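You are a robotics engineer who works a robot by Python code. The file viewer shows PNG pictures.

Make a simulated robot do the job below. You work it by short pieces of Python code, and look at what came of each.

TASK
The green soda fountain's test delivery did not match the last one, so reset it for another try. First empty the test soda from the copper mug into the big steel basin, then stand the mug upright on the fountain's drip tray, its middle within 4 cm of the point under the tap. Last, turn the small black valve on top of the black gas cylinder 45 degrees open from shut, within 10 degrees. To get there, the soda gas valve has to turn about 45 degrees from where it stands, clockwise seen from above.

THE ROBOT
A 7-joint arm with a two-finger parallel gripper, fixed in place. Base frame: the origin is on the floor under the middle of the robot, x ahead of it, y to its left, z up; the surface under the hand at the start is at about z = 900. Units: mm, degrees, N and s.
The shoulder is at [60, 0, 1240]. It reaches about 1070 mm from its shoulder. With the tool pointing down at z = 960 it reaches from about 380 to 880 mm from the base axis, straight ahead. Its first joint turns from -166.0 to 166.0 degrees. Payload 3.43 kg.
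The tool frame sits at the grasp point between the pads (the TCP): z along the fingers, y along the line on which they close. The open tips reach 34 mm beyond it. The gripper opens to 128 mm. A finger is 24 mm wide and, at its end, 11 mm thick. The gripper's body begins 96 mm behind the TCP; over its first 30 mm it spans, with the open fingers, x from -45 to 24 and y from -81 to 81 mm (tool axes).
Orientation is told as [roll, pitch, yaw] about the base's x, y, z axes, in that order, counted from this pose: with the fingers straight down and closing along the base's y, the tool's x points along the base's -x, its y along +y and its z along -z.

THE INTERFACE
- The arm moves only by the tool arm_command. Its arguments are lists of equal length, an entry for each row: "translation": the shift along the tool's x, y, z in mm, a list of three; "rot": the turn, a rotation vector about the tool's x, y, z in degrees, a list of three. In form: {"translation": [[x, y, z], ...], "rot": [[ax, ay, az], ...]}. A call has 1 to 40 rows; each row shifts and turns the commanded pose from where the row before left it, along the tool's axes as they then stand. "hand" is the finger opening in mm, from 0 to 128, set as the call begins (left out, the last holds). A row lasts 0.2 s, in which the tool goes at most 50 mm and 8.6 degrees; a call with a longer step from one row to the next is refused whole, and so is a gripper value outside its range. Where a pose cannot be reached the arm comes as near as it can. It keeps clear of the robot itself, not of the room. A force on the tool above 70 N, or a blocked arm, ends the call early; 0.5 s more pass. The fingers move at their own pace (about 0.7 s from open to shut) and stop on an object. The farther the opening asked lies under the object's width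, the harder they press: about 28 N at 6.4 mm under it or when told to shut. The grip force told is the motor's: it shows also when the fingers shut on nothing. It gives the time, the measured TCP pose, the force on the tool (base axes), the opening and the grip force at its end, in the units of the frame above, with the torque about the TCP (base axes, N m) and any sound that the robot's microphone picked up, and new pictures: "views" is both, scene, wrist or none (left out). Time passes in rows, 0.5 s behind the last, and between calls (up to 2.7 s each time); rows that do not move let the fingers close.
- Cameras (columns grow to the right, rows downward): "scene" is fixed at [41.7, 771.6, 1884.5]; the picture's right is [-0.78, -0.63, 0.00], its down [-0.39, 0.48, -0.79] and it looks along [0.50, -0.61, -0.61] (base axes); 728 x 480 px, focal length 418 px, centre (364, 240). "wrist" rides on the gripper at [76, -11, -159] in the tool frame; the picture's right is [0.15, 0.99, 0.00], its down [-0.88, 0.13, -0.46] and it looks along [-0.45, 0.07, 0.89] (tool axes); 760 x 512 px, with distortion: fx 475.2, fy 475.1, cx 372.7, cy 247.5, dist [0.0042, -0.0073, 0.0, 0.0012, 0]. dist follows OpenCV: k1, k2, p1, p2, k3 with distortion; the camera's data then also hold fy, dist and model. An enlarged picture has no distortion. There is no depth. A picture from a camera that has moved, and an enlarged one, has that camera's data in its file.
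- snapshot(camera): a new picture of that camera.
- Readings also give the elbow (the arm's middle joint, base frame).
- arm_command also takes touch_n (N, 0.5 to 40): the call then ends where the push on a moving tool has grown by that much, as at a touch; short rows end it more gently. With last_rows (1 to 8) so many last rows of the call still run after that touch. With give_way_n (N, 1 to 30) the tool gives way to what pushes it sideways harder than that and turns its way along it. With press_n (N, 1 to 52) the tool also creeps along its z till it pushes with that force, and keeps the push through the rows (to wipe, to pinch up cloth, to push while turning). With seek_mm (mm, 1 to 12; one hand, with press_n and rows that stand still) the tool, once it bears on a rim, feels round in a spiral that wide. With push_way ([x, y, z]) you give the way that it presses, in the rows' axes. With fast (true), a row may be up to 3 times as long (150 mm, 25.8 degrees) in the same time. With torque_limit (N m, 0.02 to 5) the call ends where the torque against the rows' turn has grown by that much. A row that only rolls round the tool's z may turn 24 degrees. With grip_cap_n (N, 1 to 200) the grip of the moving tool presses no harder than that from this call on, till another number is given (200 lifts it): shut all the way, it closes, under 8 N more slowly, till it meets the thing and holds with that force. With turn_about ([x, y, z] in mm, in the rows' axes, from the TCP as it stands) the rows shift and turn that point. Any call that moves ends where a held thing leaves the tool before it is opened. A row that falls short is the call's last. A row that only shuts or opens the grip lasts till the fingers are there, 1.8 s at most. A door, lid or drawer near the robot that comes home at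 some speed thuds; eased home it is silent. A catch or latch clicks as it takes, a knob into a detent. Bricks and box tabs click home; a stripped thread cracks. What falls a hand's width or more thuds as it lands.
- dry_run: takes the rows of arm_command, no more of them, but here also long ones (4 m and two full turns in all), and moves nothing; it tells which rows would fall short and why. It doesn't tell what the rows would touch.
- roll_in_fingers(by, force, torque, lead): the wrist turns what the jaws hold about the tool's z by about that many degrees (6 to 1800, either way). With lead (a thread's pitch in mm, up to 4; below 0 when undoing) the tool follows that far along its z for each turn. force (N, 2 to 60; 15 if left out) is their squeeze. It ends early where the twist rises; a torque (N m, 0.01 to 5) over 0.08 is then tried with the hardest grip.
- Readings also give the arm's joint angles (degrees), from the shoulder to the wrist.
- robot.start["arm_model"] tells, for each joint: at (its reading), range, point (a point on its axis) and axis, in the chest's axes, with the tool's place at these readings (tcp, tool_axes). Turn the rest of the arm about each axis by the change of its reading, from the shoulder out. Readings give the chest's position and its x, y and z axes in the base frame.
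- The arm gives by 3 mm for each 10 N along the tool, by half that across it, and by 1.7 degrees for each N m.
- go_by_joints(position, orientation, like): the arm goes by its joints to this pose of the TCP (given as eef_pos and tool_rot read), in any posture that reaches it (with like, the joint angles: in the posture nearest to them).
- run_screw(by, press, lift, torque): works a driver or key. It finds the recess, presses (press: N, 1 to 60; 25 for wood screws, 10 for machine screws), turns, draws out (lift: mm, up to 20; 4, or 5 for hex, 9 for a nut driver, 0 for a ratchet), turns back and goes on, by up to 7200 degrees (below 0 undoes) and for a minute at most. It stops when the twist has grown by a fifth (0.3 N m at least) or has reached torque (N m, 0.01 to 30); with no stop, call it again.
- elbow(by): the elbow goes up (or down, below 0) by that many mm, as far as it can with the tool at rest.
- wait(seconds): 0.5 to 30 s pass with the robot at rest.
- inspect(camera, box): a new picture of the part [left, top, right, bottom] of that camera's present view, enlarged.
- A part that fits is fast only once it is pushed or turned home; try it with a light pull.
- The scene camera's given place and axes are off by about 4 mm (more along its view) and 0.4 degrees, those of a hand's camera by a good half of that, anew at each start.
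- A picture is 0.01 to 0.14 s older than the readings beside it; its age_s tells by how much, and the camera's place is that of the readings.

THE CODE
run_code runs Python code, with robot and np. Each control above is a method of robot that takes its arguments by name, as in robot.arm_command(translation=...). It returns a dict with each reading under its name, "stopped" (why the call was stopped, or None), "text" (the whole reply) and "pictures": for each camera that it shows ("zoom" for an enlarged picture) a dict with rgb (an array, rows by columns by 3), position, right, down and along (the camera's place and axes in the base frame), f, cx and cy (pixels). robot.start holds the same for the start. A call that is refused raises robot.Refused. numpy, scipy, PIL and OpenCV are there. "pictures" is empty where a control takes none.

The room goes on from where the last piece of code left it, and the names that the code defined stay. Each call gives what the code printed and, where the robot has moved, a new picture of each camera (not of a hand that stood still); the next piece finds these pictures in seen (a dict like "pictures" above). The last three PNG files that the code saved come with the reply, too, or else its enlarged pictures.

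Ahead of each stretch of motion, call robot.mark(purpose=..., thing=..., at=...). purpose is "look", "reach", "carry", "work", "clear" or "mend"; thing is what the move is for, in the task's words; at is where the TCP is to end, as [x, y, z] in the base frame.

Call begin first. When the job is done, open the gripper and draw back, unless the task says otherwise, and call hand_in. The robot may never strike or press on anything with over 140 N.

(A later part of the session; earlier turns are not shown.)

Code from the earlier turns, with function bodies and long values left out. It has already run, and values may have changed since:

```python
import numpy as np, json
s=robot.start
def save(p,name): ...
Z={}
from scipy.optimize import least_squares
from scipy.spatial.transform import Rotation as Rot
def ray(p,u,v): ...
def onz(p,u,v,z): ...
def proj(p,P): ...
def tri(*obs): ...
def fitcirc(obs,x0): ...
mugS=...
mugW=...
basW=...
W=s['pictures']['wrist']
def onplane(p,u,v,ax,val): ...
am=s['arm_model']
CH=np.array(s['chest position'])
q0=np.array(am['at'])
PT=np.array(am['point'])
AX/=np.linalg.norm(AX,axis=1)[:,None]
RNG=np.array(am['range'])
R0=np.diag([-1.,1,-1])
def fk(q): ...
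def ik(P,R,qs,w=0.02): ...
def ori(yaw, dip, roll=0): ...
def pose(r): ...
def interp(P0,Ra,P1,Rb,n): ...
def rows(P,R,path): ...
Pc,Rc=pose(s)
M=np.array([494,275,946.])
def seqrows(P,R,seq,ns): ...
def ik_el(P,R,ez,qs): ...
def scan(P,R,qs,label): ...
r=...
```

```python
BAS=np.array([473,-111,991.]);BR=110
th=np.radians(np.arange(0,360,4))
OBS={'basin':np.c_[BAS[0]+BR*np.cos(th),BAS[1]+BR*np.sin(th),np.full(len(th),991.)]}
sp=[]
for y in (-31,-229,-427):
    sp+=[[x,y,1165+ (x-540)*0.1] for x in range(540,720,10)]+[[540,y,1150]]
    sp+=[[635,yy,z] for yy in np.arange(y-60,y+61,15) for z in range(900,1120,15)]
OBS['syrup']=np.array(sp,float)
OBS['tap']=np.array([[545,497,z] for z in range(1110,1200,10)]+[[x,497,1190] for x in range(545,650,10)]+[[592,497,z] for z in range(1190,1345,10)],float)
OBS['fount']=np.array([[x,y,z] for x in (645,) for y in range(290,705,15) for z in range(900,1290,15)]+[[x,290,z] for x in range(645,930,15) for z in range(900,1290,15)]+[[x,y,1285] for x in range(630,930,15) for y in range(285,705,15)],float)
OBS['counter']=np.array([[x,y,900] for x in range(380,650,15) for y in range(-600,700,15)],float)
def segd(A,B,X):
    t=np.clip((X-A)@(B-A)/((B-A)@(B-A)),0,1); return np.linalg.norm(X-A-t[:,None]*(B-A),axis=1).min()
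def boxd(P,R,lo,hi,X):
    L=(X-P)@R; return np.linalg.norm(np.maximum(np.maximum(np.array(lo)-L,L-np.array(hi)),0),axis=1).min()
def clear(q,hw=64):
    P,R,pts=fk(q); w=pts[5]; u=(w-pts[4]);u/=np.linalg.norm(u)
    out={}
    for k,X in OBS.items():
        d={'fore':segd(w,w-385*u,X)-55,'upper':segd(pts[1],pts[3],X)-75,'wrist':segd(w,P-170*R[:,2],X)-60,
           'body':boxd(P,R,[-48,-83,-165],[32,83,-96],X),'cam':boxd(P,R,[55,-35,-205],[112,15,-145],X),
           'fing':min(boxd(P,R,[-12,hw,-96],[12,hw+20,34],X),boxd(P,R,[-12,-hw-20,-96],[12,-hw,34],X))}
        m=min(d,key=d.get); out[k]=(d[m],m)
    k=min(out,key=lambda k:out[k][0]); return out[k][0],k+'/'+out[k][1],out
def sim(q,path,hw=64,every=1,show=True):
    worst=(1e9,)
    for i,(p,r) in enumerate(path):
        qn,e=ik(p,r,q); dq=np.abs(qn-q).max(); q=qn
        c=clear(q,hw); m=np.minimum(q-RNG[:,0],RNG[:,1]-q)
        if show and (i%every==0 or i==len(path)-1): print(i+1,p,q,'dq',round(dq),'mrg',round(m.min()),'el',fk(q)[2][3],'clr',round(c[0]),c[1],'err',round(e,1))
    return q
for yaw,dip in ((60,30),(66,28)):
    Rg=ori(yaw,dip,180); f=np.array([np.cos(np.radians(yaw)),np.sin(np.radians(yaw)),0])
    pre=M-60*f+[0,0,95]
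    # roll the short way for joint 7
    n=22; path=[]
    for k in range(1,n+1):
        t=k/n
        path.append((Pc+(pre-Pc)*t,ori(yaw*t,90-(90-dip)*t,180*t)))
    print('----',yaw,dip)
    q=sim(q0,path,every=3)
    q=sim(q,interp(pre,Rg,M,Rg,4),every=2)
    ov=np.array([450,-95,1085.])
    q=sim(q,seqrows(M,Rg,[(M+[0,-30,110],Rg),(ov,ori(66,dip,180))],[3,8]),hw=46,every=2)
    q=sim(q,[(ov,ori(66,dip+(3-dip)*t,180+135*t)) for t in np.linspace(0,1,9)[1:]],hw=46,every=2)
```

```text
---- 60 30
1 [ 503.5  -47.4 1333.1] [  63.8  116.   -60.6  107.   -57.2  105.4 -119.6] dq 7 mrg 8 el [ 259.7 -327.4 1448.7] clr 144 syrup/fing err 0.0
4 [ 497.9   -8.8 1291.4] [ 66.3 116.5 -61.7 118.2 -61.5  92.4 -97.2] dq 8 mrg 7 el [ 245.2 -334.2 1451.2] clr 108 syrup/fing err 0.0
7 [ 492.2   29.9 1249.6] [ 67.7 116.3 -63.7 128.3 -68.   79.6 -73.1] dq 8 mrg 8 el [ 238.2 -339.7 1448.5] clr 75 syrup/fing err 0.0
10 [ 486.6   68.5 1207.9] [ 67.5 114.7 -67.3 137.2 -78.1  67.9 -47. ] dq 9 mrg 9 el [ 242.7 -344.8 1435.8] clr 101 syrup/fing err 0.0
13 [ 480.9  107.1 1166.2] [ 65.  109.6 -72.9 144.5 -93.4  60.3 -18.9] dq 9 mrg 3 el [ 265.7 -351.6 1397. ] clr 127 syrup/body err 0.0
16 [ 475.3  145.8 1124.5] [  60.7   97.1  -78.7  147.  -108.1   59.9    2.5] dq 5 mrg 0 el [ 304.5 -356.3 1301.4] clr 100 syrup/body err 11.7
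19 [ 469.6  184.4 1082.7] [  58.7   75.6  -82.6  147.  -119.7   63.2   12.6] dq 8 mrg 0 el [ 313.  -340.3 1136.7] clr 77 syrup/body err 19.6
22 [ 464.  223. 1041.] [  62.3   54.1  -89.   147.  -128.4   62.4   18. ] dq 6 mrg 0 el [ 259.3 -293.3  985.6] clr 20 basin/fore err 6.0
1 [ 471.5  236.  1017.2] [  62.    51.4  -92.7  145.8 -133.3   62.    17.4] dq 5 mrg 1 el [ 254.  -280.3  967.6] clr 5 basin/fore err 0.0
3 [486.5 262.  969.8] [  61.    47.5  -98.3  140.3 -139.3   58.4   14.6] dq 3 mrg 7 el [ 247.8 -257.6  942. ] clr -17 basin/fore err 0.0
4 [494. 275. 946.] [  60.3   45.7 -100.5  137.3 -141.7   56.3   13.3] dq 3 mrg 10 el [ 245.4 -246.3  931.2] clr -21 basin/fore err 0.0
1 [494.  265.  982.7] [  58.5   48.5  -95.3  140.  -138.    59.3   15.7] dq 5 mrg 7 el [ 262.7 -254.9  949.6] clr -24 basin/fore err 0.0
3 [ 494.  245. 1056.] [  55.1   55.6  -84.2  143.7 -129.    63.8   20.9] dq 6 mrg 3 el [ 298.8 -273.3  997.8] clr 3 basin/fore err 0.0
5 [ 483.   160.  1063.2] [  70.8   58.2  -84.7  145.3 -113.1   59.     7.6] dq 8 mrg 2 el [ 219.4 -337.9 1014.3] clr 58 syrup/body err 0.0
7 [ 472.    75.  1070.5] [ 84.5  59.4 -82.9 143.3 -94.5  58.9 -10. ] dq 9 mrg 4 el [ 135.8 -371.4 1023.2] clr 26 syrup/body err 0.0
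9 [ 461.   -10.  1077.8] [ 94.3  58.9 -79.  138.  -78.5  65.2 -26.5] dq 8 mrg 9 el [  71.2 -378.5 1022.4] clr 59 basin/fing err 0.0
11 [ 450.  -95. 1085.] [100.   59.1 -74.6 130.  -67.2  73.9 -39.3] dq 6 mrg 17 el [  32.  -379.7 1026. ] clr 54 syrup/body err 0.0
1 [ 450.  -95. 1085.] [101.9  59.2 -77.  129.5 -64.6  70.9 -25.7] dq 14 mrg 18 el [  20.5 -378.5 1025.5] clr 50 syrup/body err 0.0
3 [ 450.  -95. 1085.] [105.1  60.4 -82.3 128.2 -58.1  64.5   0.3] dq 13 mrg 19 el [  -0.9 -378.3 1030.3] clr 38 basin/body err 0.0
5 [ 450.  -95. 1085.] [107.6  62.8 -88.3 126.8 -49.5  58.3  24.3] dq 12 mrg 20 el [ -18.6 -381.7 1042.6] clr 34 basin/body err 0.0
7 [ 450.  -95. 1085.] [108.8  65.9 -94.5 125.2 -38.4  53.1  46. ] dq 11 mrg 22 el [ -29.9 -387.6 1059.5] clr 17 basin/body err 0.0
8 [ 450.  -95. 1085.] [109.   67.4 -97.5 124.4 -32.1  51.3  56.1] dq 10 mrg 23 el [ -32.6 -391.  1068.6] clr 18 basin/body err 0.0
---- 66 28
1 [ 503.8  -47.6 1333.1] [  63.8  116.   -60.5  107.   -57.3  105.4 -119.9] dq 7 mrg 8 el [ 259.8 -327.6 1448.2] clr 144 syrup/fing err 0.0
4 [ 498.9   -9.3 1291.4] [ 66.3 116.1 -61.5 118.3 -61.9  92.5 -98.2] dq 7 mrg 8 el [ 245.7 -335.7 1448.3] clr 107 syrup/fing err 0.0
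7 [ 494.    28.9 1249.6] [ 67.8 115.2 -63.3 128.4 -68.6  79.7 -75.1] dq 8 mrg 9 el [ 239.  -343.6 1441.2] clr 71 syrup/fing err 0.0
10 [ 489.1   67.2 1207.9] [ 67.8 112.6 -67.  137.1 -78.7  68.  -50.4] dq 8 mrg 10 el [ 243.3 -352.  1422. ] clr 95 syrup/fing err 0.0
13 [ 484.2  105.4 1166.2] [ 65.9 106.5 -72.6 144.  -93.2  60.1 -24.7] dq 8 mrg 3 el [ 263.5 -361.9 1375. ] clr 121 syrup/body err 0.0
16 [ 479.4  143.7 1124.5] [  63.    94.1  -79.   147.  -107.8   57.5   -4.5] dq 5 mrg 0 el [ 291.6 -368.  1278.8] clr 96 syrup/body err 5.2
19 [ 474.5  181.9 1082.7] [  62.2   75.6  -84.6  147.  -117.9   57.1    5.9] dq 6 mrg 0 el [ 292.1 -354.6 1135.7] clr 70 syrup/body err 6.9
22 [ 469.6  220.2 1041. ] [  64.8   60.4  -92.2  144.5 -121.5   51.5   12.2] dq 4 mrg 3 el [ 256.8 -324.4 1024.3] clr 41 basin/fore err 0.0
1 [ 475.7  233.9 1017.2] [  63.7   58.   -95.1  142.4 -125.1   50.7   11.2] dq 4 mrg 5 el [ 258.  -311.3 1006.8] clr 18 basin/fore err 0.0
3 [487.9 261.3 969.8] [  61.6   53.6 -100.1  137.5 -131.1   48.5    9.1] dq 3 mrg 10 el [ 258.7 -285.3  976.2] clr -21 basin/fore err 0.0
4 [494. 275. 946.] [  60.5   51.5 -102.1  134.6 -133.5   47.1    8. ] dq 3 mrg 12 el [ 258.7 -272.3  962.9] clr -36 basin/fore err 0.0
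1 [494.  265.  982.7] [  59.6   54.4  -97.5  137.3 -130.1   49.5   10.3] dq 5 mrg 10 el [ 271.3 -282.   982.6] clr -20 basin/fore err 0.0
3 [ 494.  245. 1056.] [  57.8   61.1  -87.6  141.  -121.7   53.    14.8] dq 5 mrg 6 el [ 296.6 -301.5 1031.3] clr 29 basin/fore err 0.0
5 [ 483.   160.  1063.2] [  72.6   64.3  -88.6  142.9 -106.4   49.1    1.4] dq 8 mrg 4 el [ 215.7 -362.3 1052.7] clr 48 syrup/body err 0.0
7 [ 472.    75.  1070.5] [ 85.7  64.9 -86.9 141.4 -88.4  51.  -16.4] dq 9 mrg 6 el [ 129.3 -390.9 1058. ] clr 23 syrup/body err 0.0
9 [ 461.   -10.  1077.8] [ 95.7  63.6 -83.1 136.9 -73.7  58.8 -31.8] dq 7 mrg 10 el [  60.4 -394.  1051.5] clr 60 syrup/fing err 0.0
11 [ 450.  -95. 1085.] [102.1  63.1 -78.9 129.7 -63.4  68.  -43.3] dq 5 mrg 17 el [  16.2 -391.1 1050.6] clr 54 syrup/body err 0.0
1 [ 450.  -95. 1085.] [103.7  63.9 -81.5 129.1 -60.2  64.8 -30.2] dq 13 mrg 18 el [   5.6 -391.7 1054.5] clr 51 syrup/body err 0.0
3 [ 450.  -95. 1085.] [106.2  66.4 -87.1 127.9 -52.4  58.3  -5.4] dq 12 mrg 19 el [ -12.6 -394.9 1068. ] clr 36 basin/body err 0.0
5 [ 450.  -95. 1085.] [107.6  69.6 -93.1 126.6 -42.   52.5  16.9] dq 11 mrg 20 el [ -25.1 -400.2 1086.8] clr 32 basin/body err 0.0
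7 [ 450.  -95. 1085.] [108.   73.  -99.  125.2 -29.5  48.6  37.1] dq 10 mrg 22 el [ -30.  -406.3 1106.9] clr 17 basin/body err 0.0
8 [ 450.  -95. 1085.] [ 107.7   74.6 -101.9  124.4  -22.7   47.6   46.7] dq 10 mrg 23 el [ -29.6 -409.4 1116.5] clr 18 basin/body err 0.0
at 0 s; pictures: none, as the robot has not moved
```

```python
def mrg(q):
    m=np.minimum(q-RNG[:,0],RNG[:,1]-q); return round(m.min()),m.argmin()+1
for dip in (30,36,42):
  for yaw in (40,50,60):
    Rg=ori(yaw,dip,180)
    print('== dip',dip,'yaw',yaw,'wrist',M-251*Rg[:,2])
    q=np.array([60,50,-100,137,-135,55,10.])
    for ez in (950,1000,1050,1100,1150,1200,1250):
        q,e=ik_el(M,Rg,ez,q); c=clear(q)
        print('   ',ez,q,mrg(q),fk(q)[2][3],round(c[2]['basin'][0]),c[2]['basin'][1],round(c[2]['counter'][0]),c[2]['counter'][1])
```

```text
== dip 30 yaw 40 wrist [ 327.5  135.3 1071.5]
    950 [  51.8   49.7 -107.   142.4 -172.2   70.3   48.1] (-8, np.int64(5)) [ 290.1 -230.9  950. ] -13 fore 9 fore
    1000 [  48.3   58.3 -109.5  142.4 -173.9   69.1   58.6] (-10, np.int64(5)) [ 329.1 -245.7 1000. ] -38 fore 19 fing
    1050 [  45.    66.1 -112.1  142.4 -175.7   68.2   68.4] (-12, np.int64(5)) [ 362.8 -250.2 1050. ] -11 fore 19 fing
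    1100 [  41.5   73.5 -115.   142.4 -177.5   67.7   77.9] (-14, np.int64(5)) [ 392.  -245.9 1100. ] 30 fore 19 fing
    1150 [  37.9   80.6 -118.1  142.4 -179.4   67.5   87.3] (-15, np.int64(5)) [ 417.3 -233.6 1150. ] 53 fore 19 fing
    1200 [  33.9   87.5 -121.7  142.4 -181.3   67.5   96.9] (-17, np.int64(5)) [ 438.4 -213.2 1200. ] 73 fore 19 fing
    1250 [  29.2   94.4 -126.   142.4 -183.3   67.9  106.8] (-19, np.int64(5)) [ 455.2 -184.3 1250. ] 92 fore 19 fing
== dip 30 yaw 50 wrist [ 354.3  108.5 1071.5]
    950 [  56.8   49.5 -105.   140.5 -159.2   60.3   34.1] (5, np.int64(5)) [ 269.7 -249.7  950. ] -16 fore 19 fing
    1000 [  53.6   58.1 -107.8  140.5 -162.7   57.1   45. ] (1, np.int64(5)) [ 305.5 -269.3 1000. ] -27 fore 19 fing
    1050 [  50.5   66.  -110.6  140.5 -166.7   54.6   55.6] (-3, np.int64(5)) [ 337.3 -278.2 1050. ] -4 fore 19 fing
    1100 [  47.3   73.3 -113.6  140.5 -171.1   53.    66.3] (-7, np.int64(5)) [ 365.8 -277.9 1100. ] 29 fore 19 fing
    1150 [  43.9   80.5 -116.9  140.5 -175.8   52.    77.1] (-12, np.int64(5)) [ 391.2 -269.3 1150. ] 48 fore 19 fing
    1200 [  40.    87.4 -120.6  140.5 -180.8   51.7   88.3] (-17, np.int64(5)) [ 413.6 -252.4 1200. ] 64 fore 19 fing
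    1250 [  35.6   94.4 -124.9  140.5 -185.9   52.2   99.7] (-22, np.int64(5)) [ 432.6 -226.6 1250. ] 78 fore 19 fing
== dip 30 yaw 60 wrist [ 385.3   86.8 1071.5]
    950 [  59.4   49.2 -101.8  137.3 -142.9   53.9   17.1] (10, np.int64(4)) [ 258.5 -258.7  950. ] -27 fore 19 fing
    1000 [  56.8   57.9 -105.1  137.3 -146.8   48.3   27.4] (10, np.int64(4)) [ 290.6 -282.2 1000. ] -25 fore 19 fing
    1050 [  54.1   65.7 -108.3  137.3 -152.1   43.6   38.3] (10, np.int64(4)) [ 319.8 -294.6 1050. ] -1 fore 19 fing
    1100 [  51.2   73.2 -111.5  137.3 -158.7   40.    50.1] (5, np.int64(5)) [ 346.5 -297.8 1100. ] 29 fore 19 fing
    1150 [  48.1   80.3 -115.   137.3 -166.7   37.5   63.2] (-3, np.int64(5)) [ 371.  -292.5 1150. ] 43 fore 19 fing
    1200 [  44.5   87.3 -118.9  137.3 -175.9   36.2   77.4] (-12, np.int64(5)) [ 393.2 -278.8 1200. ] 55 fore 19 fing
    1250 [  40.3   94.2 -123.3  137.3 -185.9   36.3   92.6] (-22, np.int64(5)) [ 413.  -256.2 1250. ] 64 fore 19 fing
== dip 36 yaw 40 wrist [ 338.4  144.5 1093.5]
    950 [  48.    49.1 -100.9  142.  -164.3   77.4   45.3] (0, np.int64(5)) [ 305.8 -214.1  950. ] -28 fore -4 fore
    1000 [  45.6   57.8 -104.   142.  -164.6   74.8   54.9] (-1, np.int64(5)) [ 341.2 -231.7 1000. ] -45 fore 16 fing
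    1050 [  43.1   65.6 -106.9  142.  -165.4   72.5   63.9] (-1, np.int64(5)) [ 371.4 -239.3 1050. ] -10 fore 16 fing
    1100 [  40.5   73.  -109.9  142.  -166.5   70.4   72.7] (-2, np.int64(5)) [ 397.3 -238.6 1100. ] 37 fore 16 fing
    1150 [  37.6   80.1 -113.1  142.  -167.9   68.5   81.4] (-4, np.int64(5)) [ 419.3 -230.4 1150. ] 66 fore 16 fing
    1200 [  34.4   87.1 -116.6  142.  -169.6   66.9   90.4] (-6, np.int64(5)) [ 437.5 -214.9 1200. ] 87 fore 16 fing
    1250 [  30.6   94.  -120.6  142.  -171.6   65.5   99.7] (-8, np.int64(5)) [ 451.7 -191.6 1250. ] 106 fore 16 fing
== dip 36 yaw 50 wrist [ 363.5  119.4 1093.5]
    950 [  52.5   49.   -99.3  140.2 -153.    68.8   32.1] (7, np.int64(4)) [ 288.4 -232.7  950. ] -29 fore 9 fore
    1000 [  50.4   57.6 -102.6  140.2 -154.6   64.5   41.6] (7, np.int64(4)) [ 321.  -254.3 1000. ] -32 fore 17 fing
    1050 [  48.1   65.5 -105.7  140.2 -156.8   60.9   50.8] (7, np.int64(4)) [ 349.5 -265.5 1050. ] -2 fore 17 fing
    1100 [  45.7   72.9 -108.8  140.2 -159.6   57.7   60. ] (4, np.int64(5)) [ 374.6 -268.  1100. ] 39 fore 17 fing
    1150 [  42.9   80.1 -112.1  140.2 -163.1   55.    69.5] (1, np.int64(5)) [ 396.6 -262.6 1150. ] 63 fore 17 fing
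    1200 [  39.8   87.  -115.7  140.2 -167.1   52.8   79.5] (-3, np.int64(5)) [ 415.5 -249.6 1200. ] 80 fore 17 fing
    1250 [  36.2   94.  -119.8  140.2 -171.8   51.3   90.3] (-8, np.int64(5)) [ 431.4 -228.6 1250. ] 95 fore 17 fing
== dip 36 yaw 60 wrist [ 392.5   99.1 1093.5]
    950 [  55.    48.7  -96.5  137.2 -139.5   63.3   17. ] (10, np.int64(4)) [ 278.2 -242.2  950. ] -36 fore 16 fing
    1000 [  53.4   57.4 -100.3  137.2 -141.3   57.1   25.6] (10, np.int64(4)) [ 307.7 -267.3 1000. ] -28 fore 16 fing
    1050 [  51.4   65.3 -103.7  137.2 -144.1   51.7   34.3] (10, np.int64(4)) [ 333.9 -281.5 1050. ] 3 fore 16 fing
    1100 [  49.2   72.8 -107.1  137.2 -148.    46.9   43.6] (10, np.int64(4)) [ 357.5 -286.8 1100. ] 40 fore 16 fing
    1150 [  46.7   79.9 -110.6  137.2 -153.2   42.8   53.9] (10, np.int64(4)) [ 378.7 -284.1 1150. ] 60 fore 16 fing
    1200 [  43.8   86.9 -114.4  137.2 -159.8   39.5   65.5] (4, np.int64(5)) [ 397.6 -273.5 1200. ] 73 fore 16 fing
    1250 [  40.3   93.9 -118.6  137.2 -168.    37.1   78.8] (-4, np.int64(5)) [ 414.  -254.8 1250. ] 84 fore 16 fing
== dip 42 yaw 40 wrist [ 351.1  155.1 1114. ]
    950 [  43.7   48.6  -94.7  140.9 -157.2   84.5   43.2] (6, np.int64(4)) [ 321.2 -194.9  950. ] -42 fore -15 fore
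    1000 [  42.5   57.3  -98.5  140.9 -156.3   80.7   52.1] (6, np.int64(4)) [ 353.8 -215.4 1000. ] -53 fore 14 fing
    1050 [  40.8   65.2 -101.8  140.9 -156.    77.1   60.3] (6, np.int64(4)) [ 381.1 -226.  1050. ] -11 fore 14 fing
    1100 [  39.    72.6 -105.   140.9 -156.2   73.7   68.3] (6, np.int64(4)) [ 404.1 -228.6 1100. ] 37 upper 14 fing
    1150 [  36.8   79.7 -108.3  140.9 -156.9   70.4   76.2] (6, np.int64(4)) [ 423.3 -224.1 1150. ] 78 fore 14 fing
    1200 [  34.2   86.7 -111.8  140.9 -158.1   67.3   84.2] (6, np.int64(5)) [ 438.8 -212.6 1200. ] 101 fore 14 fing
    1250 [  31.1   93.6 -115.7  140.9 -159.8   64.3   92.7] (4, np.int64(5)) [ 450.5 -194.  1250. ] 120 fore 14 fing
== dip 42 yaw 50 wrist [ 374.1  132.1 1114. ]
    950 [  47.7   48.4  -93.3  139.3 -147.5   77.2   30.8] (8, np.int64(4)) [ 307.  -212.6  950. ] -44 fore -6 fore
    1000 [  46.7   57.1  -97.3  139.3 -147.5   72.1   39.3] (8, np.int64(4)) [ 337.1 -236.5 1000. ] -41 fore 14 fing
    1050 [  45.3   65.1 -100.8  139.3 -148.3   67.4   47.2] (8, np.int64(4)) [ 362.9 -250.  1050. ] -3 fore 14 fing
    1100 [  43.5   72.5 -104.2  139.3 -149.6   63.    55.1] (8, np.int64(4)) [ 385.  -255.1 1100. ] 42 fore 14 fing
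    1150 [  41.4   79.7 -107.6  139.3 -151.7   59.    63.3] (8, np.int64(4)) [ 404.1 -252.7 1150. ] 77 fore 14 fing
    1200 [  38.9   86.6 -111.1  139.3 -154.5   55.4   71.9] (8, np.int64(4)) [ 420. -243. 1200.] 95 fore 14 fing
    1250 [  36.    93.6 -115.1  139.3 -158.2   52.    81.3] (6, np.int64(5)) [ 432.9 -226.  1250. ] 109 body 14 fing
== dip 42 yaw 60 wrist [ 400.7  113.5 1114. ]
    950 [  50.    48.2  -91.   136.6 -136.5   72.4   17.2] (10, np.int64(4)) [ 298.3 -222.4  950. ] -48 fore 1 fore
    1000 [  49.4   57.   -95.4  136.6 -136.6   65.8   24.7] (10, np.int64(4)) [ 325.7 -249.3 1000. ] -34 fore 14 fing
    1050 [  48.3   64.9  -99.2  136.6 -137.6   59.8   31.9] (10, np.int64(4)) [ 349.6 -265.4 1050. ] 3 fore 14 fing
    1100 [  46.7   72.4 -102.8  136.6 -139.5   54.2   39.4] (10, np.int64(4)) [ 370.5 -272.7 1100. ] 44 fore 14 fing
    1150 [  44.8   79.6 -106.4  136.6 -142.3   49.1   47.5] (10, np.int64(4)) [ 388.8 -272.3 1150. ] 76 fore 14 fing
    1200 [  42.4   86.6 -110.1  136.6 -146.4   44.3   56.6] (10, np.int64(4)) [ 404.7 -264.4 1200. ] 91 fore 14 fing
    1250 [  39.6   93.5 -114.2  136.6 -152.1   40.1   67.1] (10, np.int64(4)) [ 418.  -249.1 1250. ] 103 fore 14 fing
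at 0 s; pictures: none, as the robot has not moved
```

```python
TR=np.array([543,495,958.])
def sim2(q,path,hw=46,lab=''):
    Q=[];cl=[];er=0
    for p,r in path:
        q,e=ik(p,r,q);Q.append(q);c=clear(q,hw)[2];c.pop('counter');k=min(c,key=lambda k:c[k][0]);cl.append((c[k][0],k+'/'+c[k][1]));er=max(er,e)
    Q=np.array(Q);m=np.minimum(Q-RNG[:,0],RNG[:,1]-Q).min(0);c=min(cl)
    print('  ',lab,'end',q,'el',fk(q)[2][3],'mrg',round(m.min()),'j',m.argmin()+1,'min|q6|',round(np.abs(Q[:,5]).min()),'dq',round(np.abs(np.diff(Q,axis=0)).max()),'clr',round(c[0]),c[1],'err',round(er,1))
    return q
for dip,yaw,yb,ez in ((15,60,55,1350),(20,60,55,1350),(20,60,55,1300),(20,66,60,1350),(25,60,55,1380)):
    Rg=ori(yaw,dip,180); f=np.array([np.cos(np.radians(yaw)),np.sin(np.radians(yaw)),0])
    pre=M-45*f+[0,0,70]
    q,e=ik_el(pre,Rg,ez,np.array([40,100,-130,140,-30,-30,-70.]))
    print('==',dip,yaw,yb,ez,q,mrg(q))
    q=sim2(q,interp(pre,Rg,M,Rg,4),64,'grasp')
    ov=np.array([465,-95,1080.])
    q=sim2(q,seqrows(M,Rg,[(M+[10,-20,100],ori(yaw+3,dip,180)),(np.array([495,100,1065.]),ori(yaw+8,dip,180)),(ov,ori(yb,dip,180))],[3,5,6]),46,'carry')
    qo=q
    for sg in (1,-1):
        q=sim2(qo,[(ov,ori(yb,dip+(3-dip)*t,180+sg*130*t)) for t in np.linspace(0,1,9)[1:]],46,'pour%d'%sg)
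    q=sim2(qo,seqrows(ov,ori(yb,dip,180),[(np.array([495,100,1065.]),ori(yaw+8,dip,180)),(np.array([520,430,1000.]),ori(yaw,dip,180)),(TR,ori(yaw,dip,180))],[6,8,3]),46,'tray')
```

```text
== 15 60 55 1350 [  39.7  108.5 -136.4  144.2  -47.6  -48.8  -47.8] (3, np.int64(4))
   grasp end [  32.4   98.6 -139.5  134.6  -47.8  -50.4  -50.4] el [ 440.3 -210.9 1274.6] mrg 5 j 4 min|q6| 49 dq 3 clr 20 basin/fore err 0.0
   carry end [  86.   124.  -135.8  132.4 -123.3  -43.8   19.8] el [ 113.8 -374.  1459. ] mrg 0 j 2 min|q6| 28 dq 14 clr 24 syrup/body err 0.0
   pour1 end [  78.7  121.1 -147.   129.7 -116.7  -60.3  138.9] el [ 157.7 -378.  1435.6] mrg 0 j 2 min|q6| 46 dq 16 clr 9 basin/body err 0.0
   pour-1 end [ 104.2   92.7 -115.7  129.7 -164.   -32.2  -76.9] el [ -11.4 -431.  1243.1] mrg 0 j 5 min|q6| 32 dq 14 clr 9 basin/body err 0.0
   tray end [   3.4   98.8 -131.1  115.1  -24.4  -52.   -49.5] el [ 494.     4.4 1280.3] mrg 1 j 2 min|q6| 22 dq 20 clr 24 syrup/body err 0.0
== 20 60 55 1350 [  42.7  108.1 -130.7  145.1  -36.7  -41.9  -55.6] (2, np.int64(4))
   grasp end [  35.    98.4 -134.8  135.9  -37.8  -44.2  -58.3] el [ 431.7 -225.7 1275.3] mrg 4 j 4 min|q6| 43 dq 2 clr 35 basin/fore err 0.0
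   carry end [107.4  84.8 -99.3 133.3 -43.7  32.5 -62.3] el [ -31.8 -424.7 1193.9] mrg 6 j 4 min|q6| 0 dq 11 clr 14 syrup/body err 0.0
   pour1 end [ 104.8   91.3 -114.8  129.7   12.9   31.8    6.1] el [ -15.9 -430.2 1233.2] mrg 14 j 4 min|q6| 28 dq 9 clr 10 basin/body err 0.0
   pour-1 end [  99.4   18.5  -57.8  129.7  -75.8   85.7 -172. ] el [  67.4 -162.4  834.9] mrg 0 j 7 min|q6| 36 dq 30 clr 10 basin/body err 0.1
   tray end [   7.1   96.1 -124.5  115.7  -14.4  -46.   -62.1] el [ 494.8  -21.  1263.3] mrg 8 j 4 min|q6| 2 dq 13 clr 14 syrup/body err 0.0
== 20 60 55 1300 [  48.4  101.  -124.9  145.1  -28.1  -36.6  -68.8] (2, np.int64(4))
   grasp end [  41.2   91.5 -129.2  135.9  -31.   -38.5  -70.9] el [ 407.8 -263.1 1226.2] mrg 4 j 4 min|q6| 37 dq 2 clr 27 basin/fore err 0.0
   carry end [ 106.1   91.3 -103.1  133.3  -31.4   27.9  -74. ] el [ -23.3 -428.9 1241.1] mrg 6 j 4 min|q6| 0 dq 8 clr 14 syrup/body err 0.0
   pour1 end [ 102.    96.9 -118.8  129.7   25.3   34.1   -5.9] el [   4.2 -432.1 1272.8] mrg 14 j 4 min|q6| 27 dq 9 clr 10 basin/body err 0.0
   pour-1 end [  99.4   18.5  -57.8  129.7  -75.8   85.7 -172. ] el [  67.3 -162.4  834.9] mrg 0 j 7 min|q6| 31 dq 33 clr 10 basin/body err 0.1
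   tray end [  10.4   90.8 -119.6  115.7  -11.3  -44.4  -71.6] el [ 493.5  -44.4 1226.1] mrg 8 j 4 min|q6| 2 dq 10 clr -8 syrup/fore err 0.0
== 20 66 60 1350 [  45.6  108.  -129.1  141.6  -45.9  -32.   -49.4] (5, np.int64(4))
   grasp end [  36.8   98.9 -134.   133.3  -45.6  -35.7  -53.2] el [ 424.  -237.1 1279.9] mrg 7 j 4 min|q6| 33 dq 2 clr 24 basin/fore err 0.0
   carry end [105.9  81.8 -97.  130.2 -42.9  39.9 -64.2] el [ -19.5 -424.5 1173.6] mrg 10 j 4 min|q6| 4 dq 11 clr 6 syrup/body err 0.0
   pour1 end [ 102.2   92.7 -115.   126.4   11.7   37.7    7.6] el [   3.8 -433.3 1243.7] mrg 17 j 4 min|q6| 35 dq 9 clr 11 basin/body err 0.0
   pour-1 end [  83.9   16.7  -41.   126.5  -74.3   93.5 -172. ] el [ 102.2 -151.   832.7] mrg 0 j 7 min|q6| 43 dq 43 clr 11 basin/body err 0.1
   tray end [   8.4   97.2 -125.4  113.9  -21.2  -38.1  -58. ] el [ 493.8  -31.1 1270.9] mrg 11 j 4 min|q6| 1 dq 12 clr 9 syrup/body err 0.0
== 25 60 55 1380 [  41.2  112.1 -129.1  145.6  -29.1  -39.5  -56.9] (1, np.int64(4))
   grasp end [  33.   102.2 -133.9  136.8  -30.   -42.5  -59.9] el [ 436.6 -210.4 1304.7] mrg 3 j 4 min|q6| 41 dq 2 clr 55 basin/fore err 0.0
   carry end [ 105.1   94.  -101.3  134.1  -38.3   28.3  -64.9] el [ -15.  -429.8 1262.8] mrg 6 j 4 min|q6| 1 dq 9 clr 8 syrup/body err 0.0
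   pour1 end [ 103.5   93.9 -116.6  129.7   18.9   32.7    0.3] el [  -7.  -431.6 1251.9] mrg 13 j 4 min|q6| 26 dq 9 clr 11 basin/body err 0.0
   pour-1 end [  99.4   18.5  -57.8  129.7  -75.8   85.7 -172. ] el [  67.4 -162.4  834.9] mrg 0 j 7 min|q6| 32 dq 32 clr 11 basin/body err 0.1
   tray end [   4.7  101.1 -126.1  115.7   -7.3  -43.4  -61.5] el [ 491.8   -3.  1300.1] mrg 7 j 4 min|q6| 4 dq 11 clr 8 syrup/body err 0.0
at 0 s; pictures: none, as the robot has not moved
```

```python
mug_pts=[]
for z,r_ in ((905,33),(925,43),(945,46),(970,44),(994,37)):
    mug_pts+=[[494+r_*np.cos(a),275+r_*np.sin(a),z] for a in th[::4]]
OBS['mug']=np.array(mug_pts)
yaw,dip=66,25
Rg=ori(yaw,dip,180); f=np.array([np.cos(np.radians(yaw)),np.sin(np.radians(yaw)),0])
for back,up,ez in ((50,85,1380),(65,60,1370),(40,100,1390)):
    pre=M-back*f+[0,0,up]
    qp,e=ik_el(pre,Rg,ez,np.array([40,100,-130,140,-30,-30,-70.]))
    print('==',pre,qp,mrg(qp),fk(qp)[2][3])
    for t in np.linspace(0,1,11):
        q=q0+(qp-q0)*t;P,R,pts=fk(q);c=clear(q)
        print('  ',P,'z',(R[:,2]*100),'wr',pts[5],'el',pts[3],round(c[0]),c[1])
```

```text
== [ 473.7  229.3 1031. ] [  47.2  111.8 -124.2  143.3  -33.9  -27.   -55.5] (4, np.int64(4)) [ 364.1 -279.9 1380. ]
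   [ 505.7  -60.9 1347. ] z [   0.    0. -100.] wr [ 505.7  -60.8 1598. ] el [ 265.7 -324.8 1446.8] 154 syrup/fing
   [ 522.1   -4.2 1296.1] z [  0.5  13.4 -99.1] wr [ 520.9  -37.7 1544.8] el [ 277.7 -320.9 1440.5] 95 syrup/fing
   [ 528.4   50.5 1248.7] z [ -0.3  27.2 -96.2] wr [ 529.3  -17.7 1490.3] el [ 289.3 -316.7 1434. ] 34 syrup/fing
   [ 526.7  101.1 1206.2] z [ -1.6  40.7 -91.3] wr [ 530.8   -1.  1435.5] el [ 300.4 -312.5 1427.3] 61 syrup/fing
   [ 519.4  146.1 1169.4] z [ -2.4  53.3 -84.5] wr [ 525.6   12.3 1381.7] el [ 311.1 -308.1 1420.5] 58 syrup/body
   [ 509.3  183.9 1138.2] z [ -1.8  64.5 -76.4] wr [ 513.9   22.  1329.9] el [ 321.2 -303.6 1413.6] 67 syrup/body
   [ 498.6  213.3 1111.8] z [  1.   73.8 -67.5] wr [ 496.3   28.2 1281.4] el [ 330.8 -299.  1406.7] 71 mug/fing
   [ 489.3  233.2 1089.2] z [  6.4  80.6 -58.9] wr [ 473.4   31.  1237. ] el [ 339.8 -294.3 1399.8] 49 mug/fing
   [ 482.2  242.9 1068.9] z [ 14.5  84.6 -51.3] wr [ 446.    30.5 1197.7] el [ 348.4 -289.6 1393.1] 41 mug/fing
   [ 477.3  241.7 1049.7] z [ 24.9  85.4 -45.6] wr [ 414.9   27.2 1164.2] el [ 356.5 -284.8 1386.4] 38 mug/fing
   [ 473.7  229.3 1031. ] z [ 36.9  82.8 -42.3] wr [ 381.3   21.4 1137.1] el [ 364.1 -279.9 1380. ] 34 mug/fing
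== [ 467.6  215.6 1006. ] [  46.7  110.8 -129.5  142.9  -41.6  -29.2  -51.8] (4, np.int64(4)) [ 367.2 -281.3 1370. ]
   [ 505.7  -60.9 1347. ] z [   0.    0. -100.] wr [ 505.7  -60.8 1598. ] el [ 265.7 -324.8 1446.8] 154 syrup/fing
   [ 526.    -6.7 1292.3] z [  1.   12.7 -99.2] wr [ 523.4  -38.5 1541.2] el [ 278.4 -321.  1439.5] 93 syrup/fing
   [ 535.7   45.4 1240.4] z [  0.9  25.9 -96.6] wr [ 533.5  -19.5 1482.9] el [ 290.6 -317.1 1431.9] 23 syrup/fing
   [ 536.6   93.7 1193. ] z [  0.3  38.9 -92.1] wr [ 535.9   -3.8 1424.3] el [ 302.2 -313.  1424.2] 48 syrup/fing
   [ 530.6  136.6 1151.2] z [  0.   51.2 -85.9] wr [ 530.7    8.2 1366.8] el [ 313.2 -308.7 1416.3] 42 syrup/body
   [ 520.3  172.7 1115.3] z [  0.8  62.2 -78.3] wr [ 518.4   16.5 1311.8] el [ 323.7 -304.3 1408.4] 50 syrup/body
   [ 507.9  200.7 1085.2] z [  3.4  71.5 -69.8] wr [ 499.4   21.2 1260.4] el [ 333.5 -299.8 1400.4] 52 syrup/wrist
   [ 495.5  219.7 1060.2] z [  8.4  78.6 -61.2] wr [ 474.6   22.3 1213.9] el [ 342.8 -295.3 1392.6] 33 mug/fing
   [ 484.4  228.8 1039.4] z [ 15.8  83.1 -53.3] wr [ 444.9   20.1 1173.1] el [ 351.5 -290.7 1384.8] 31 mug/fing
   [ 475.2  227.6 1021.5] z [ 25.5  84.6 -46.8] wr [ 411.3   15.1 1139. ] el [ 359.6 -286.  1377.3] 30 mug/fing
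   [ 467.6  215.6 1006. ] z [ 36.9  82.8 -42.3] wr [ 375.2    7.7 1112.1] el [ 367.2 -281.3 1370. ] 33 mug/fing
== [ 477.7  238.5 1046. ] [  46.8  113.  -121.6  143.2  -30.2  -26.3  -56.3] (4, np.int64(4)) [ 364.2 -274.5 1390. ]
   [ 505.7  -60.9 1347. ] z [   0.    0. -100.] wr [ 505.7  -60.8 1598. ] el [ 265.7 -324.8 1446.8] 154 syrup/fing
   [ 520.4   -2.3 1298.3] z [  0.3  13.7 -99.1] wr [ 519.6  -36.6 1547. ] el [ 277.7 -320.3 1441.4] 97 syrup/fing
   [ 525.1   54.1 1253.5] z [ -0.8  27.7 -96.1] wr [ 527.1  -15.4 1494.7] el [ 289.2 -315.7 1435.9] 40 syrup/fing
   [ 522.1  106.4 1213.7] z [ -2.4  41.5 -91. ] wr [ 528.1    2.4 1442.1] el [ 300.3 -310.8 1430.2] 70 syrup/fing
   [ 514.2  152.7 1179.6] z [ -3.4  54.2 -84. ] wr [ 522.8   16.7 1390.4] el [ 310.8 -305.9 1424.4] 69 syrup/body
   [ 504.2  191.5 1150.8] z [ -2.9  65.4 -75.6] wr [ 511.5   27.4 1340.6] el [ 321.  -300.9 1418.6] 78 syrup/body
   [ 494.4  221.7 1126.5] z [ -0.1  74.6 -66.6] wr [ 494.7   34.5 1293.7] el [ 330.6 -295.7 1412.7] 80 fount/fing
   [ 486.7  242.2 1105.1] z [  5.5  81.3 -57.9] wr [ 472.9   38.1 1250.6] el [ 339.7 -290.5 1406.9] 62 mug/fing
   [ 481.6  252.2 1085.3] z [ 13.9  85.2 -50.6] wr [ 446.9   38.5 1212.2] el [ 348.3 -285.2 1401.1] 54 mug/fing
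   [ 479.   251.1 1065.8] z [ 24.6  85.7 -45.2] wr [ 417.4   35.8 1179.2] el [ 356.5 -279.9 1395.5] 49 mug/fing
   [ 477.7  238.5 1046. ] z [ 36.9  82.8 -42.3] wr [ 385.3   30.6 1152.1] el [ 364.2 -274.5 1390. ] 39 mug/fing
at 0 s; pictures: none, as the robot has not moved
```

```python
def eul(R): return [float(x) for x in Rot.from_matrix(R@R0.T).as_euler('xyz',degrees=True)]
def show(r):
    for k in ('stopped','t','eef_pos','tool_rot','force','wrist_torque','gripper_width','grasp_force','joint angles','elbow'): print(k,r.get(k))
pre=M-40*f+[0,0,105]
qp,e=ik_el(pre,Rg,1390,np.array([40,100,-130,140,-30,-30,-70.]))
print(pre,eul(Rg),qp)
robot.mark(purpose='reach',thing='copper mug',at=[float(x) for x in M])
r=robot.go_by_joints(position=[float(x) for x in pre],orientation=eul(Rg),like=[float(x) for x in qp])
print(r['text']); last=r
```

```text
[ 477.7  238.5 1051. ] [2.5444437451708134e-14, 65.0, -113.99999999999993] [  47.6  112.9 -120.3  143.4  -28.4  -25.5  -57.8]
t: 4.2
eef_pos: [477.5, 238.6, 1050.3]
tool_rot: [0.2, 64.8, -113.9]
force: [0.3, 0.0, 0.3]
wrist_torque: [-0.04, 0.03, 0.01]
gripper_width: 128.1
grasp_force: 0.2
joint angles: [47.6, 113.0, -120.2, 143.6, -27.7, -25.6, -58.4]
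elbow: [362.3, -281.1, 1391.9]
chest position: [59.4, -0.5, 1239.9]
chest axes: [[1.0, 0.0001, 0.0001], [-0.0001, 1.0, 0.0], [-0.0001, 0.0, 1.0]]
at 4 s; pictures: scene, wrist
```

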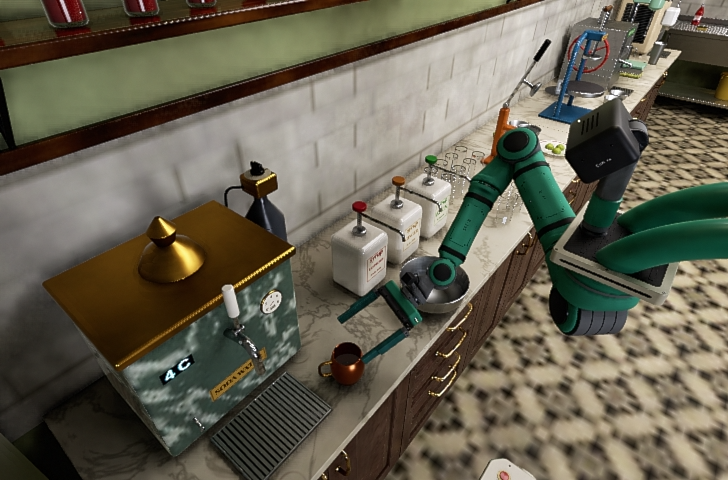

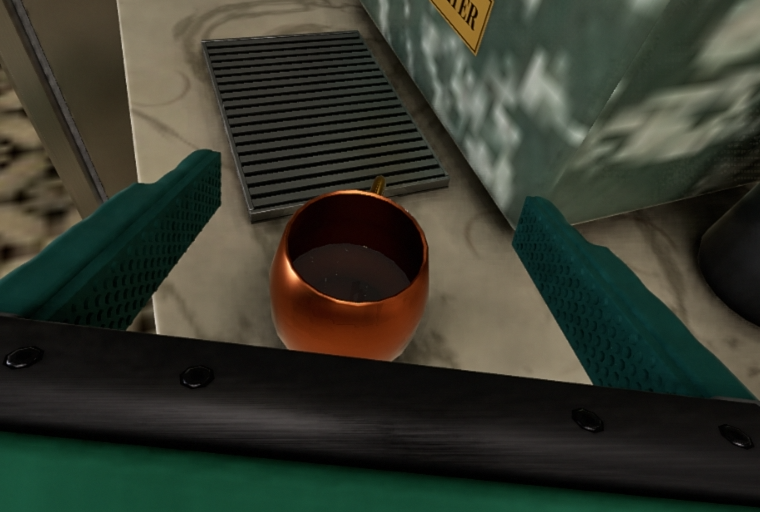

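```python
W2=seen['wrist']
r=robot.inspect(camera='wrist',box=[230,160,470,380]);Z['m2']=r['pictures']['zoom'];save(Z['m2'],'m2.png')
r=robot.inspect(camera='wrist',box=[180,10,500,235]);Z['t2']=r['pictures']['zoom'];save(Z['t2'],'t2.png')
r=robot.inspect(camera='scene',box=[300,200,520,400]);Z['s2']=r['pictures']['zoom'];save(Z['s2'],'s2.png')
print({a:b for a,b in Z['m2'].items() if a!='rgb'})
```

```text
{'position': array([ 420.2,  141.4, 1187.7]), 'right': array([ 0.9, -0.3,  0.1]), 'down': array([-0.2, -0.8, -0.6]), 'along': array([ 0.3,  0.5, -0.8]), 'f': 1103.3, 'cx': 432.9, 'cy': 203.1, 'age_s': 0.126}
at 4 s; pictures: m2.png, t2.png, s2.png
```

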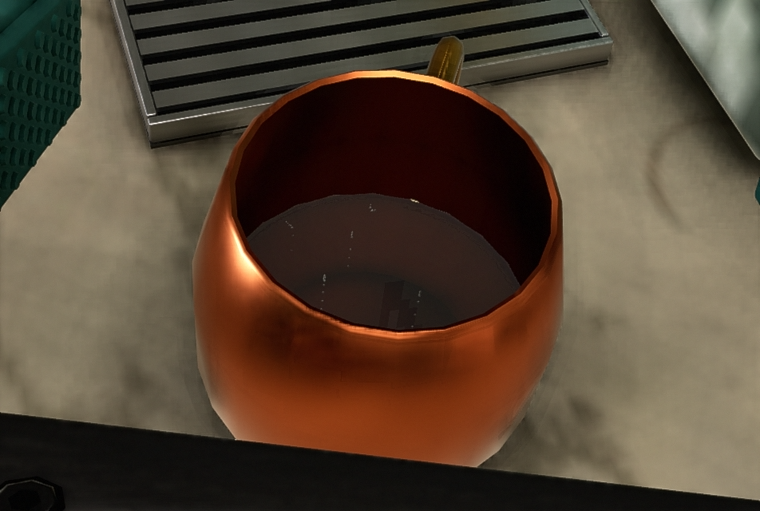

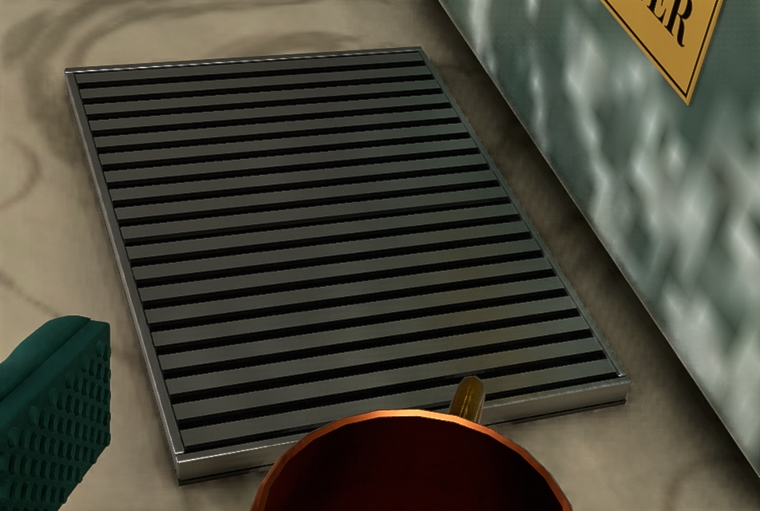

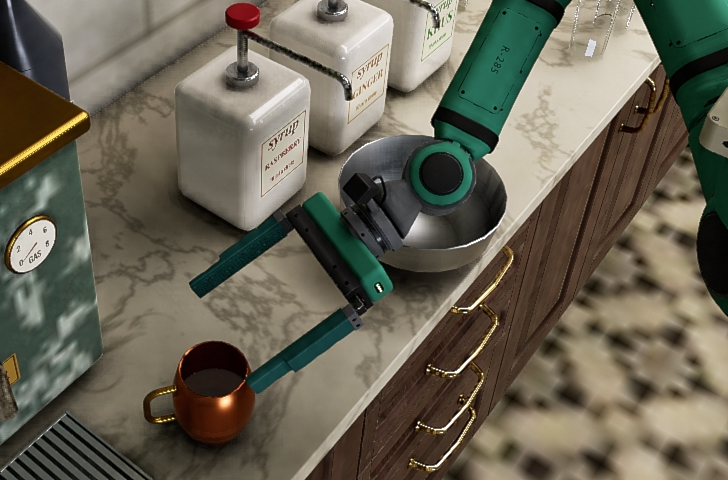

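```python
mug2=[(231,190),(243,135),(290,92),(360,71),(430,76),(495,103),(545,157),(562,205),(556,258),(520,303),(470,329),(405,339),(340,328),(283,297),(243,245)]
print('rim 2+scene',fitcirc([(Z['mug'],mugS),(Z['m2'],mug2)],[490,275,995,37]))
print('rim 2+w1',fitcirc([(Z['wmug'],mugW),(Z['m2'],mug2)],[490,275,995,37]))
print('rim all',fitcirc([(Z['mug'],mugS),(Z['wmug'],mugW),(Z['m2'],mug2)],[490,275,995,37]))
for z in (990,995,1000):
    for n,pts in (('mug',mugS),('wmug',mugW),('m2',mug2)):
        X=np.array([onz(Z[n],u,v,z) for u,v in pts])[:,:2]
        ff=least_squares(lambda x:np.linalg.norm(X-x[:2],axis=1)-x[2],[490,275,37]);print(z,n,ff.x,round(np.std(ff.fun),2))
t2=Z['t2']
print('tray',tri((t2,176,457),(Z['tray'],506,317)),tri((t2,176,457),(Z['wmug'],668,137)),tri((t2,629,378),(Z['tray'],401,233)),tri((t2,421,47),(Z['tray'],229,385)))
print([onz(t2,*p,913) for p in [(176,457),(629,378),(421,47),(65,69)]])
print('tray foot',onz(t2,179,485,900),onz(t2,627,402,900))
print('label corner',tri((t2,689,106),(Z['tap'],459,361)))
print('handle',tri((Z['m2'],450,42),(Z['mug'],200,265)))
```

```text
rim 2+scene (array([493.2, 276.5, 995.4,  37.3]), np.float64(2.515331036290771))
rim 2+w1 (array([490.3, 274.8, 995.4,  37. ]), np.float64(1.0458934078076552))
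rim all (array([492.5, 275.7, 994.8,  37.2]), np.float64(2.4535476353002674))
990 mug [499.9 273.7  37.3] 0.44
990 wmug [491.2 277.   37.2] 0.3
990 m2 [492.  279.9  38.3] 0.33
995 mug [497.3 276.5  37.1] 0.44
995 wmug [490.6 273.6  36.8] 0.29
995 m2 [490.2 276.4  37.3] 0.32
1000 mug [494.7 279.3  36.9] 0.44
1000 wmug [490.  270.2  36.4] 0.29
1000 m2 [488.4 272.9  36.4] 0.31
tray (array([454.8, 381.8, 915.9]), [np.float64(4.1), np.float64(4.1)]) (array([450.8, 364.3, 931.5]), [np.float64(2.1), np.float64(2.1)]) (array([623.8, 381.9, 914.3]), [np.float64(3.5), np.float64(3.5)]) (array([624. , 617.2, 915.5]), [np.float64(4.9), np.float64(4.9)])
[array([451.3, 382.3, 913. ]), array([620.4, 381.8, 913. ]), array([619.9, 617.4, 913. ]), array([451.3, 618. , 913. ])]
tray foot [451.1 381.2 900. ] [623.2 381.2 900. ]
label corner (array([ 639.9,  420. , 1001.8]), [np.float64(3.7), np.float64(3.7)])
handle (array([534.3, 340.3, 972.7]), [np.float64(3.8), np.float64(3.8)])
at 4 s; pictures: none, as the robot has not moved
```

```python
sil=[(Z['m2'],(490.2,276.4),[(192,275),(195,330),(205,385),(232,437),(563,260),(562,320),(545,375),(520,420),(482,465),(212,205)]),
     (Z['mug'],(497.3,276.5),[(271,240),(273,290),(290,335),(320,370),(355,386),(480,190),(491,240),(488,290),(470,335),(440,368),(400,386)]),
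     (Z['wmug'],(490.6,273.6),[(205,235),(215,180),(245,135),(300,95),(385,69),(460,82),(215,295),(250,340),(300,370),(350,382)])]
zz=np.linspace(900,995,96)
def prof(x): 
    t=(zz-900)/95; return x[0]*(1-t)+37*t+x[1]*np.sin(np.pi*t)+x[2]*np.sin(2*np.pi*t)
def res(x):
    out=[]
    for p,c,pts in sil:
        for u,v in pts:
            o,d=ray(p,u,v);X=o+np.outer((zz-o[2])/d[2],d)
            out.append((np.linalg.norm(X[:,:2]-c,axis=1)-prof(x)).min())
    return out
ff=least_squares(res,[30,10,0]);print(ff.x,np.std(ff.fun));pr=prof(ff.x);print(pr[::5],zz[pr.argmax()],pr.max())
```

```text
[31.8 12.   1.2] 0.7804188810443908
[31.8 34.4 36.9 39.3 41.4 43.2 44.6 45.6 46.2 46.4 46.3 45.9 45.2 44.4
 43.3 42.2 40.9 39.6 38.3 37. ] 946.0 46.43738026996563
at 4 s; pictures: none, as the robot has not moved
```

```python
from scipy.interpolate import CubicSpline, PchipInterpolator
M=np.array([490.3,275.5,947.])
OBS.pop('mug',None)
def ease(t): return t*t*(3-2*t)
def spl(keys,n,e=ease):
    # keys: rows of x,y,z,yaw,dip,roll ; eased, by chord length
    K=np.array(keys,float); d=np.r_[0,np.cumsum(np.linalg.norm(np.diff(K,axis=0)*[1,1,1,3,3,2],axis=1))]; d/=d[-1]
    c=PchipInterpolator(d,K)
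    return [(k[:3],ori(*k[3:])) for k in c(e(np.arange(1,n+1)/n))]
Pcmd,Rcmd=pre.copy(),Rg.copy()
grasp=spl([[*pre,66,25,180],[*M,66,25,180]],8)
AM=Rg.T@np.array([0,0,1.])   # mug axis in the tool frame
def lip(P,R):
    a=R@AM; g=np.array([0,0,-1.]); e=g-a*(g@a); n=np.linalg.norm(e)
    e=e/n if n>1e-6 else np.zeros(3)
    return P+48*a+37*e, np.degrees(np.arccos(np.clip(a[2],-1,1))), e, a
yb=66
for ro,dp in ((0,25),(20,25),(40,24),(55,22),(70,20),(90,17),(110,13),(125,10),(140,7)):
    R=ori(yb,dp,180+ro);L,T,e,a=lip(np.zeros(3),R)
    eh=e if T<90 else a
    em=(R.T@e)@Rg.T   # lip direction as the mug stood
    print(ro,dp,'tilt',round(T),'lip',L,'pour dir',round(np.degrees(np.arctan2(a[1],a[0]))),'lip at mug angle',round(np.degrees(np.arctan2(em[1],em[0]))))
```

```text
0 25 tilt 0 lip [-0.  0. 48.] pour dir 104 lip at mug angle 0
20 25 tilt 18 lip [ 44.1 -23.7  34.1] pour dir -28 lip at mug angle -20
40 24 tilt 36 lip [ 48.2 -32.6  16.8] pour dir -34 lip at mug angle -17
55 22 tilt 50 lip [ 47.2 -38.    2.3] pour dir -39 lip at mug angle -15
70 20 tilt 64 lip [ 43.5 -40.4 -12.4] pour dir -43 lip at mug angle -13
90 17 tilt 83 lip [ 34.9 -38.8 -30.8] pour dir -48 lip at mug angle -9
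110 13 tilt 102 lip [ 23.4 -31.6 -46.1] pour dir -53 lip at mug angle -3
125 10 tilt 116 lip [ 14.1 -22.9 -54.3] pour dir -58 lip at mug angle 2
140 7 tilt 130 lip [  5.7 -12.1 -59.1] pour dir -65 lip at mug angle 10
at 4 s; pictures: none, as the robot has not moved
```

```python
X=np.array([onz(Z['wbasin'],u,v,991) for u,v in basW])[:,:2]
ff=least_squares(lambda x:np.linalg.norm(X-x[:2],axis=1)-x[2],[470,-110,108]);print('basin by wrist cam',ff.x)
BAS[:2]=ff.x[:2]; OBS['basin']=np.c_[BAS[0]+BR*np.cos(th),BAS[1]+BR*np.sin(th),np.full(len(th),991.)]
LIP=BAS[:2]+np.array([-8,10.])
ro_k=[0,20,40,55,70,90,110,125,140]; dp_k=[25,25,24,22,20,17,13,10,7]; z_k=[1064,1064,1064,1064,1066,1072,1080,1086,1091]
def pourpose(ro):
    R=ori(66,float(PchipInterpolator(ro_k,dp_k)(ro)),180+ro)
    r2=max(ro,40); L=lip(np.zeros(3),ori(66,float(PchipInterpolator(ro_k,dp_k)(r2)),180+r2))[0]
    return np.r_[LIP-L[:2],float(PchipInterpolator(ro_k,z_k)(ro))],R
OV=pourpose(0)[0];print(OV)
carry=spl([[*M,66,25,180],[486,262,990,68,25,180],[468,185,1035,73,25,180],[446,70,1060,74,25,180],[*OV,66,25,180]],20)
pour=[pourpose(ro) for ro in np.linspace(0,140,15)[1:]]
q=np.array(last['joint angles'])
q=sim(q,grasp,64,every=4);print()
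q=sim(q,carry,46,every=2);print()
q=sim(q,pour,46,every=2)
r=robot.dry_run(**rows(Pcmd,Rcmd,grasp[1::2]+carry+pour));print(r['text'])
```

```text
basin by wrist cam [ 467.9 -112.3  109.5]
[ 411.6  -69.6 1064. ]
1 [ 478.3  240.  1046.5] [  47.1  112.1 -120.8  143.1  -28.1  -25.8  -58.7] dq 1 mrg 4 el [ 364.2 -277.6 1384.4] clr 91 fount/fing err 0.0
5 [486.3 263.8 979.9] [  40.4  103.7 -127.8  138.   -30.4  -30.4  -62.7] dq 2 mrg 9 el [ 406.2 -253.6 1318.9] clr 55 counter/fing err 0.0
8 [490.3 275.5 947. ] [  37.9   99.4 -130.2  134.8  -31.9  -31.6  -64.1] dq 1 mrg 12 el [ 420.3 -241.8 1285.2] clr 22 counter/fing err 0.0

1 [490.1 275.1 950.2] [  38.    99.8 -130.   135.   -31.8  -31.4  -64. ] dq 0 mrg 12 el [ 419.4 -242.5 1288.4] clr 25 counter/fing err 0.0
3 [488.3 269.9 972.5] [  39.7  102.6 -128.   136.6  -31.3  -29.2  -62.8] dq 2 mrg 10 el [ 410.5 -250.1 1310.2] clr 47 counter/fing err 0.0
5 [ 483.4  252.5 1001. ] [  44.4  105.4 -124.7  138.4  -32.6  -23.8  -61.2] dq 3 mrg 9 el [ 386.4 -274.  1333.5] clr 68 basin/wrist err 0.0
7 [ 473.   207.9 1026.5] [  55.6  105.1 -119.2  139.9  -37.1  -11.5  -60.3] dq 7 mrg 7 el [ 328.5 -330.8 1334.5] clr 67 basin/wrist err 0.0
9 [ 461.9  153.8 1044.7] [  68.1  102.3 -113.7  140.7  -39.4    1.2  -61.7] dq 6 mrg 6 el [ 253.8 -383.5 1317.1] clr 49 syrup/body err 0.0
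11 [ 451.1   95.  1057.5] [  80.    98.4 -108.6  140.   -38.7   14.5  -65.4] dq 7 mrg 7 el [ 172.1 -419.  1291. ] clr 39 syrup/body err 0.0
13 [ 439.2   39.2 1061.5] [  89.6   95.3 -105.8  138.5  -36.9   25.2  -69.9] dq 5 mrg 9 el [ 101.2 -433.8 1269.6] clr 52 syrup/body err 0.0
15 [ 427.5   -9.3 1063.2] [  97.5   94.  -104.6  137.4  -35.4   31.4  -72.9] dq 4 mrg 10 el [  42.  -436.  1260.3] clr 47 basin/fing err 0.0
17 [ 418.   -46.2 1063.9] [ 103.2   93.4 -104.   136.5  -34.5   35.   -74.7] dq 3 mrg 11 el [  -1.5 -432.3 1256.1] clr 54 basin/fing err 0.0
19 [ 412.4  -66.8 1064. ] [ 106.3   93.1 -103.8  135.9  -34.    36.7  -75.7] dq 1 mrg 11 el [ -24.8 -428.4 1254.4] clr 50 basin/fing err 0.0
20 [ 411.6  -69.6 1064. ] [ 106.7   93.1 -103.7  135.8  -33.9   36.9  -75.8] dq 0 mrg 11 el [ -27.9 -427.8 1254.1] clr 49 basin/fing err 0.0

1 [ 411.6  -69.6 1064. ] [ 106.1   95.4 -105.1  135.8  -30.1   35.5  -69.6] dq 6 mrg 11 el [ -23.4 -427.8 1270.8] clr 57 basin/fing err 0.0
3 [ 411.6  -69.6 1064. ] [ 104.9   99.5 -107.8  135.8  -22.1   33.4  -57.8] dq 6 mrg 11 el [ -14.2 -426.4 1299.6] clr 38 basin/body err 0.0
5 [ 412.   -65.8 1064. ] [ 103.8  101.7 -110.7  135.7  -13.5   32.1  -46.9] dq 5 mrg 11 el [  -5.7 -425.6 1313.9] clr 24 basin/body err 0.0
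7 [ 416.4  -61.9 1066. ] [ 102.2  102.9 -113.2  135.1   -4.5   31.9  -36.3] dq 5 mrg 12 el [   5.4 -425.7 1321.7] clr 25 basin/body err 0.0
9 [ 425.   -63.4 1072. ] [ 100.5  104.2 -115.2  133.5    4.8   33.5  -25.3] dq 6 mrg 13 el [  18.1 -425.4 1330.2] clr 29 basin/fing err 0.0
11 [ 436.5  -70.7 1080. ] [  98.6  105.2 -117.4  130.9   13.9   37.3  -13.9] dq 6 mrg 16 el [  31.7 -425.3 1335.7] clr 26 basin/body err 0.0
13 [ 448.7  -82.8 1087.8] [  96.2  106.6 -120.3  127.5   22.1   42.7   -1.4] dq 6 mrg 17 el [  48.3 -424.1 1344.4] clr 29 basin/body err 0.0
14 [ 454.2  -90.1 1091. ] [  95.   107.3 -122.   125.8   25.7   45.8    5.3] dq 7 mrg 17 el [  57.3 -423.  1349.1] clr 35 basin/body err 0.0
every row is in reach
at 4 s; pictures: scene, wrist
```

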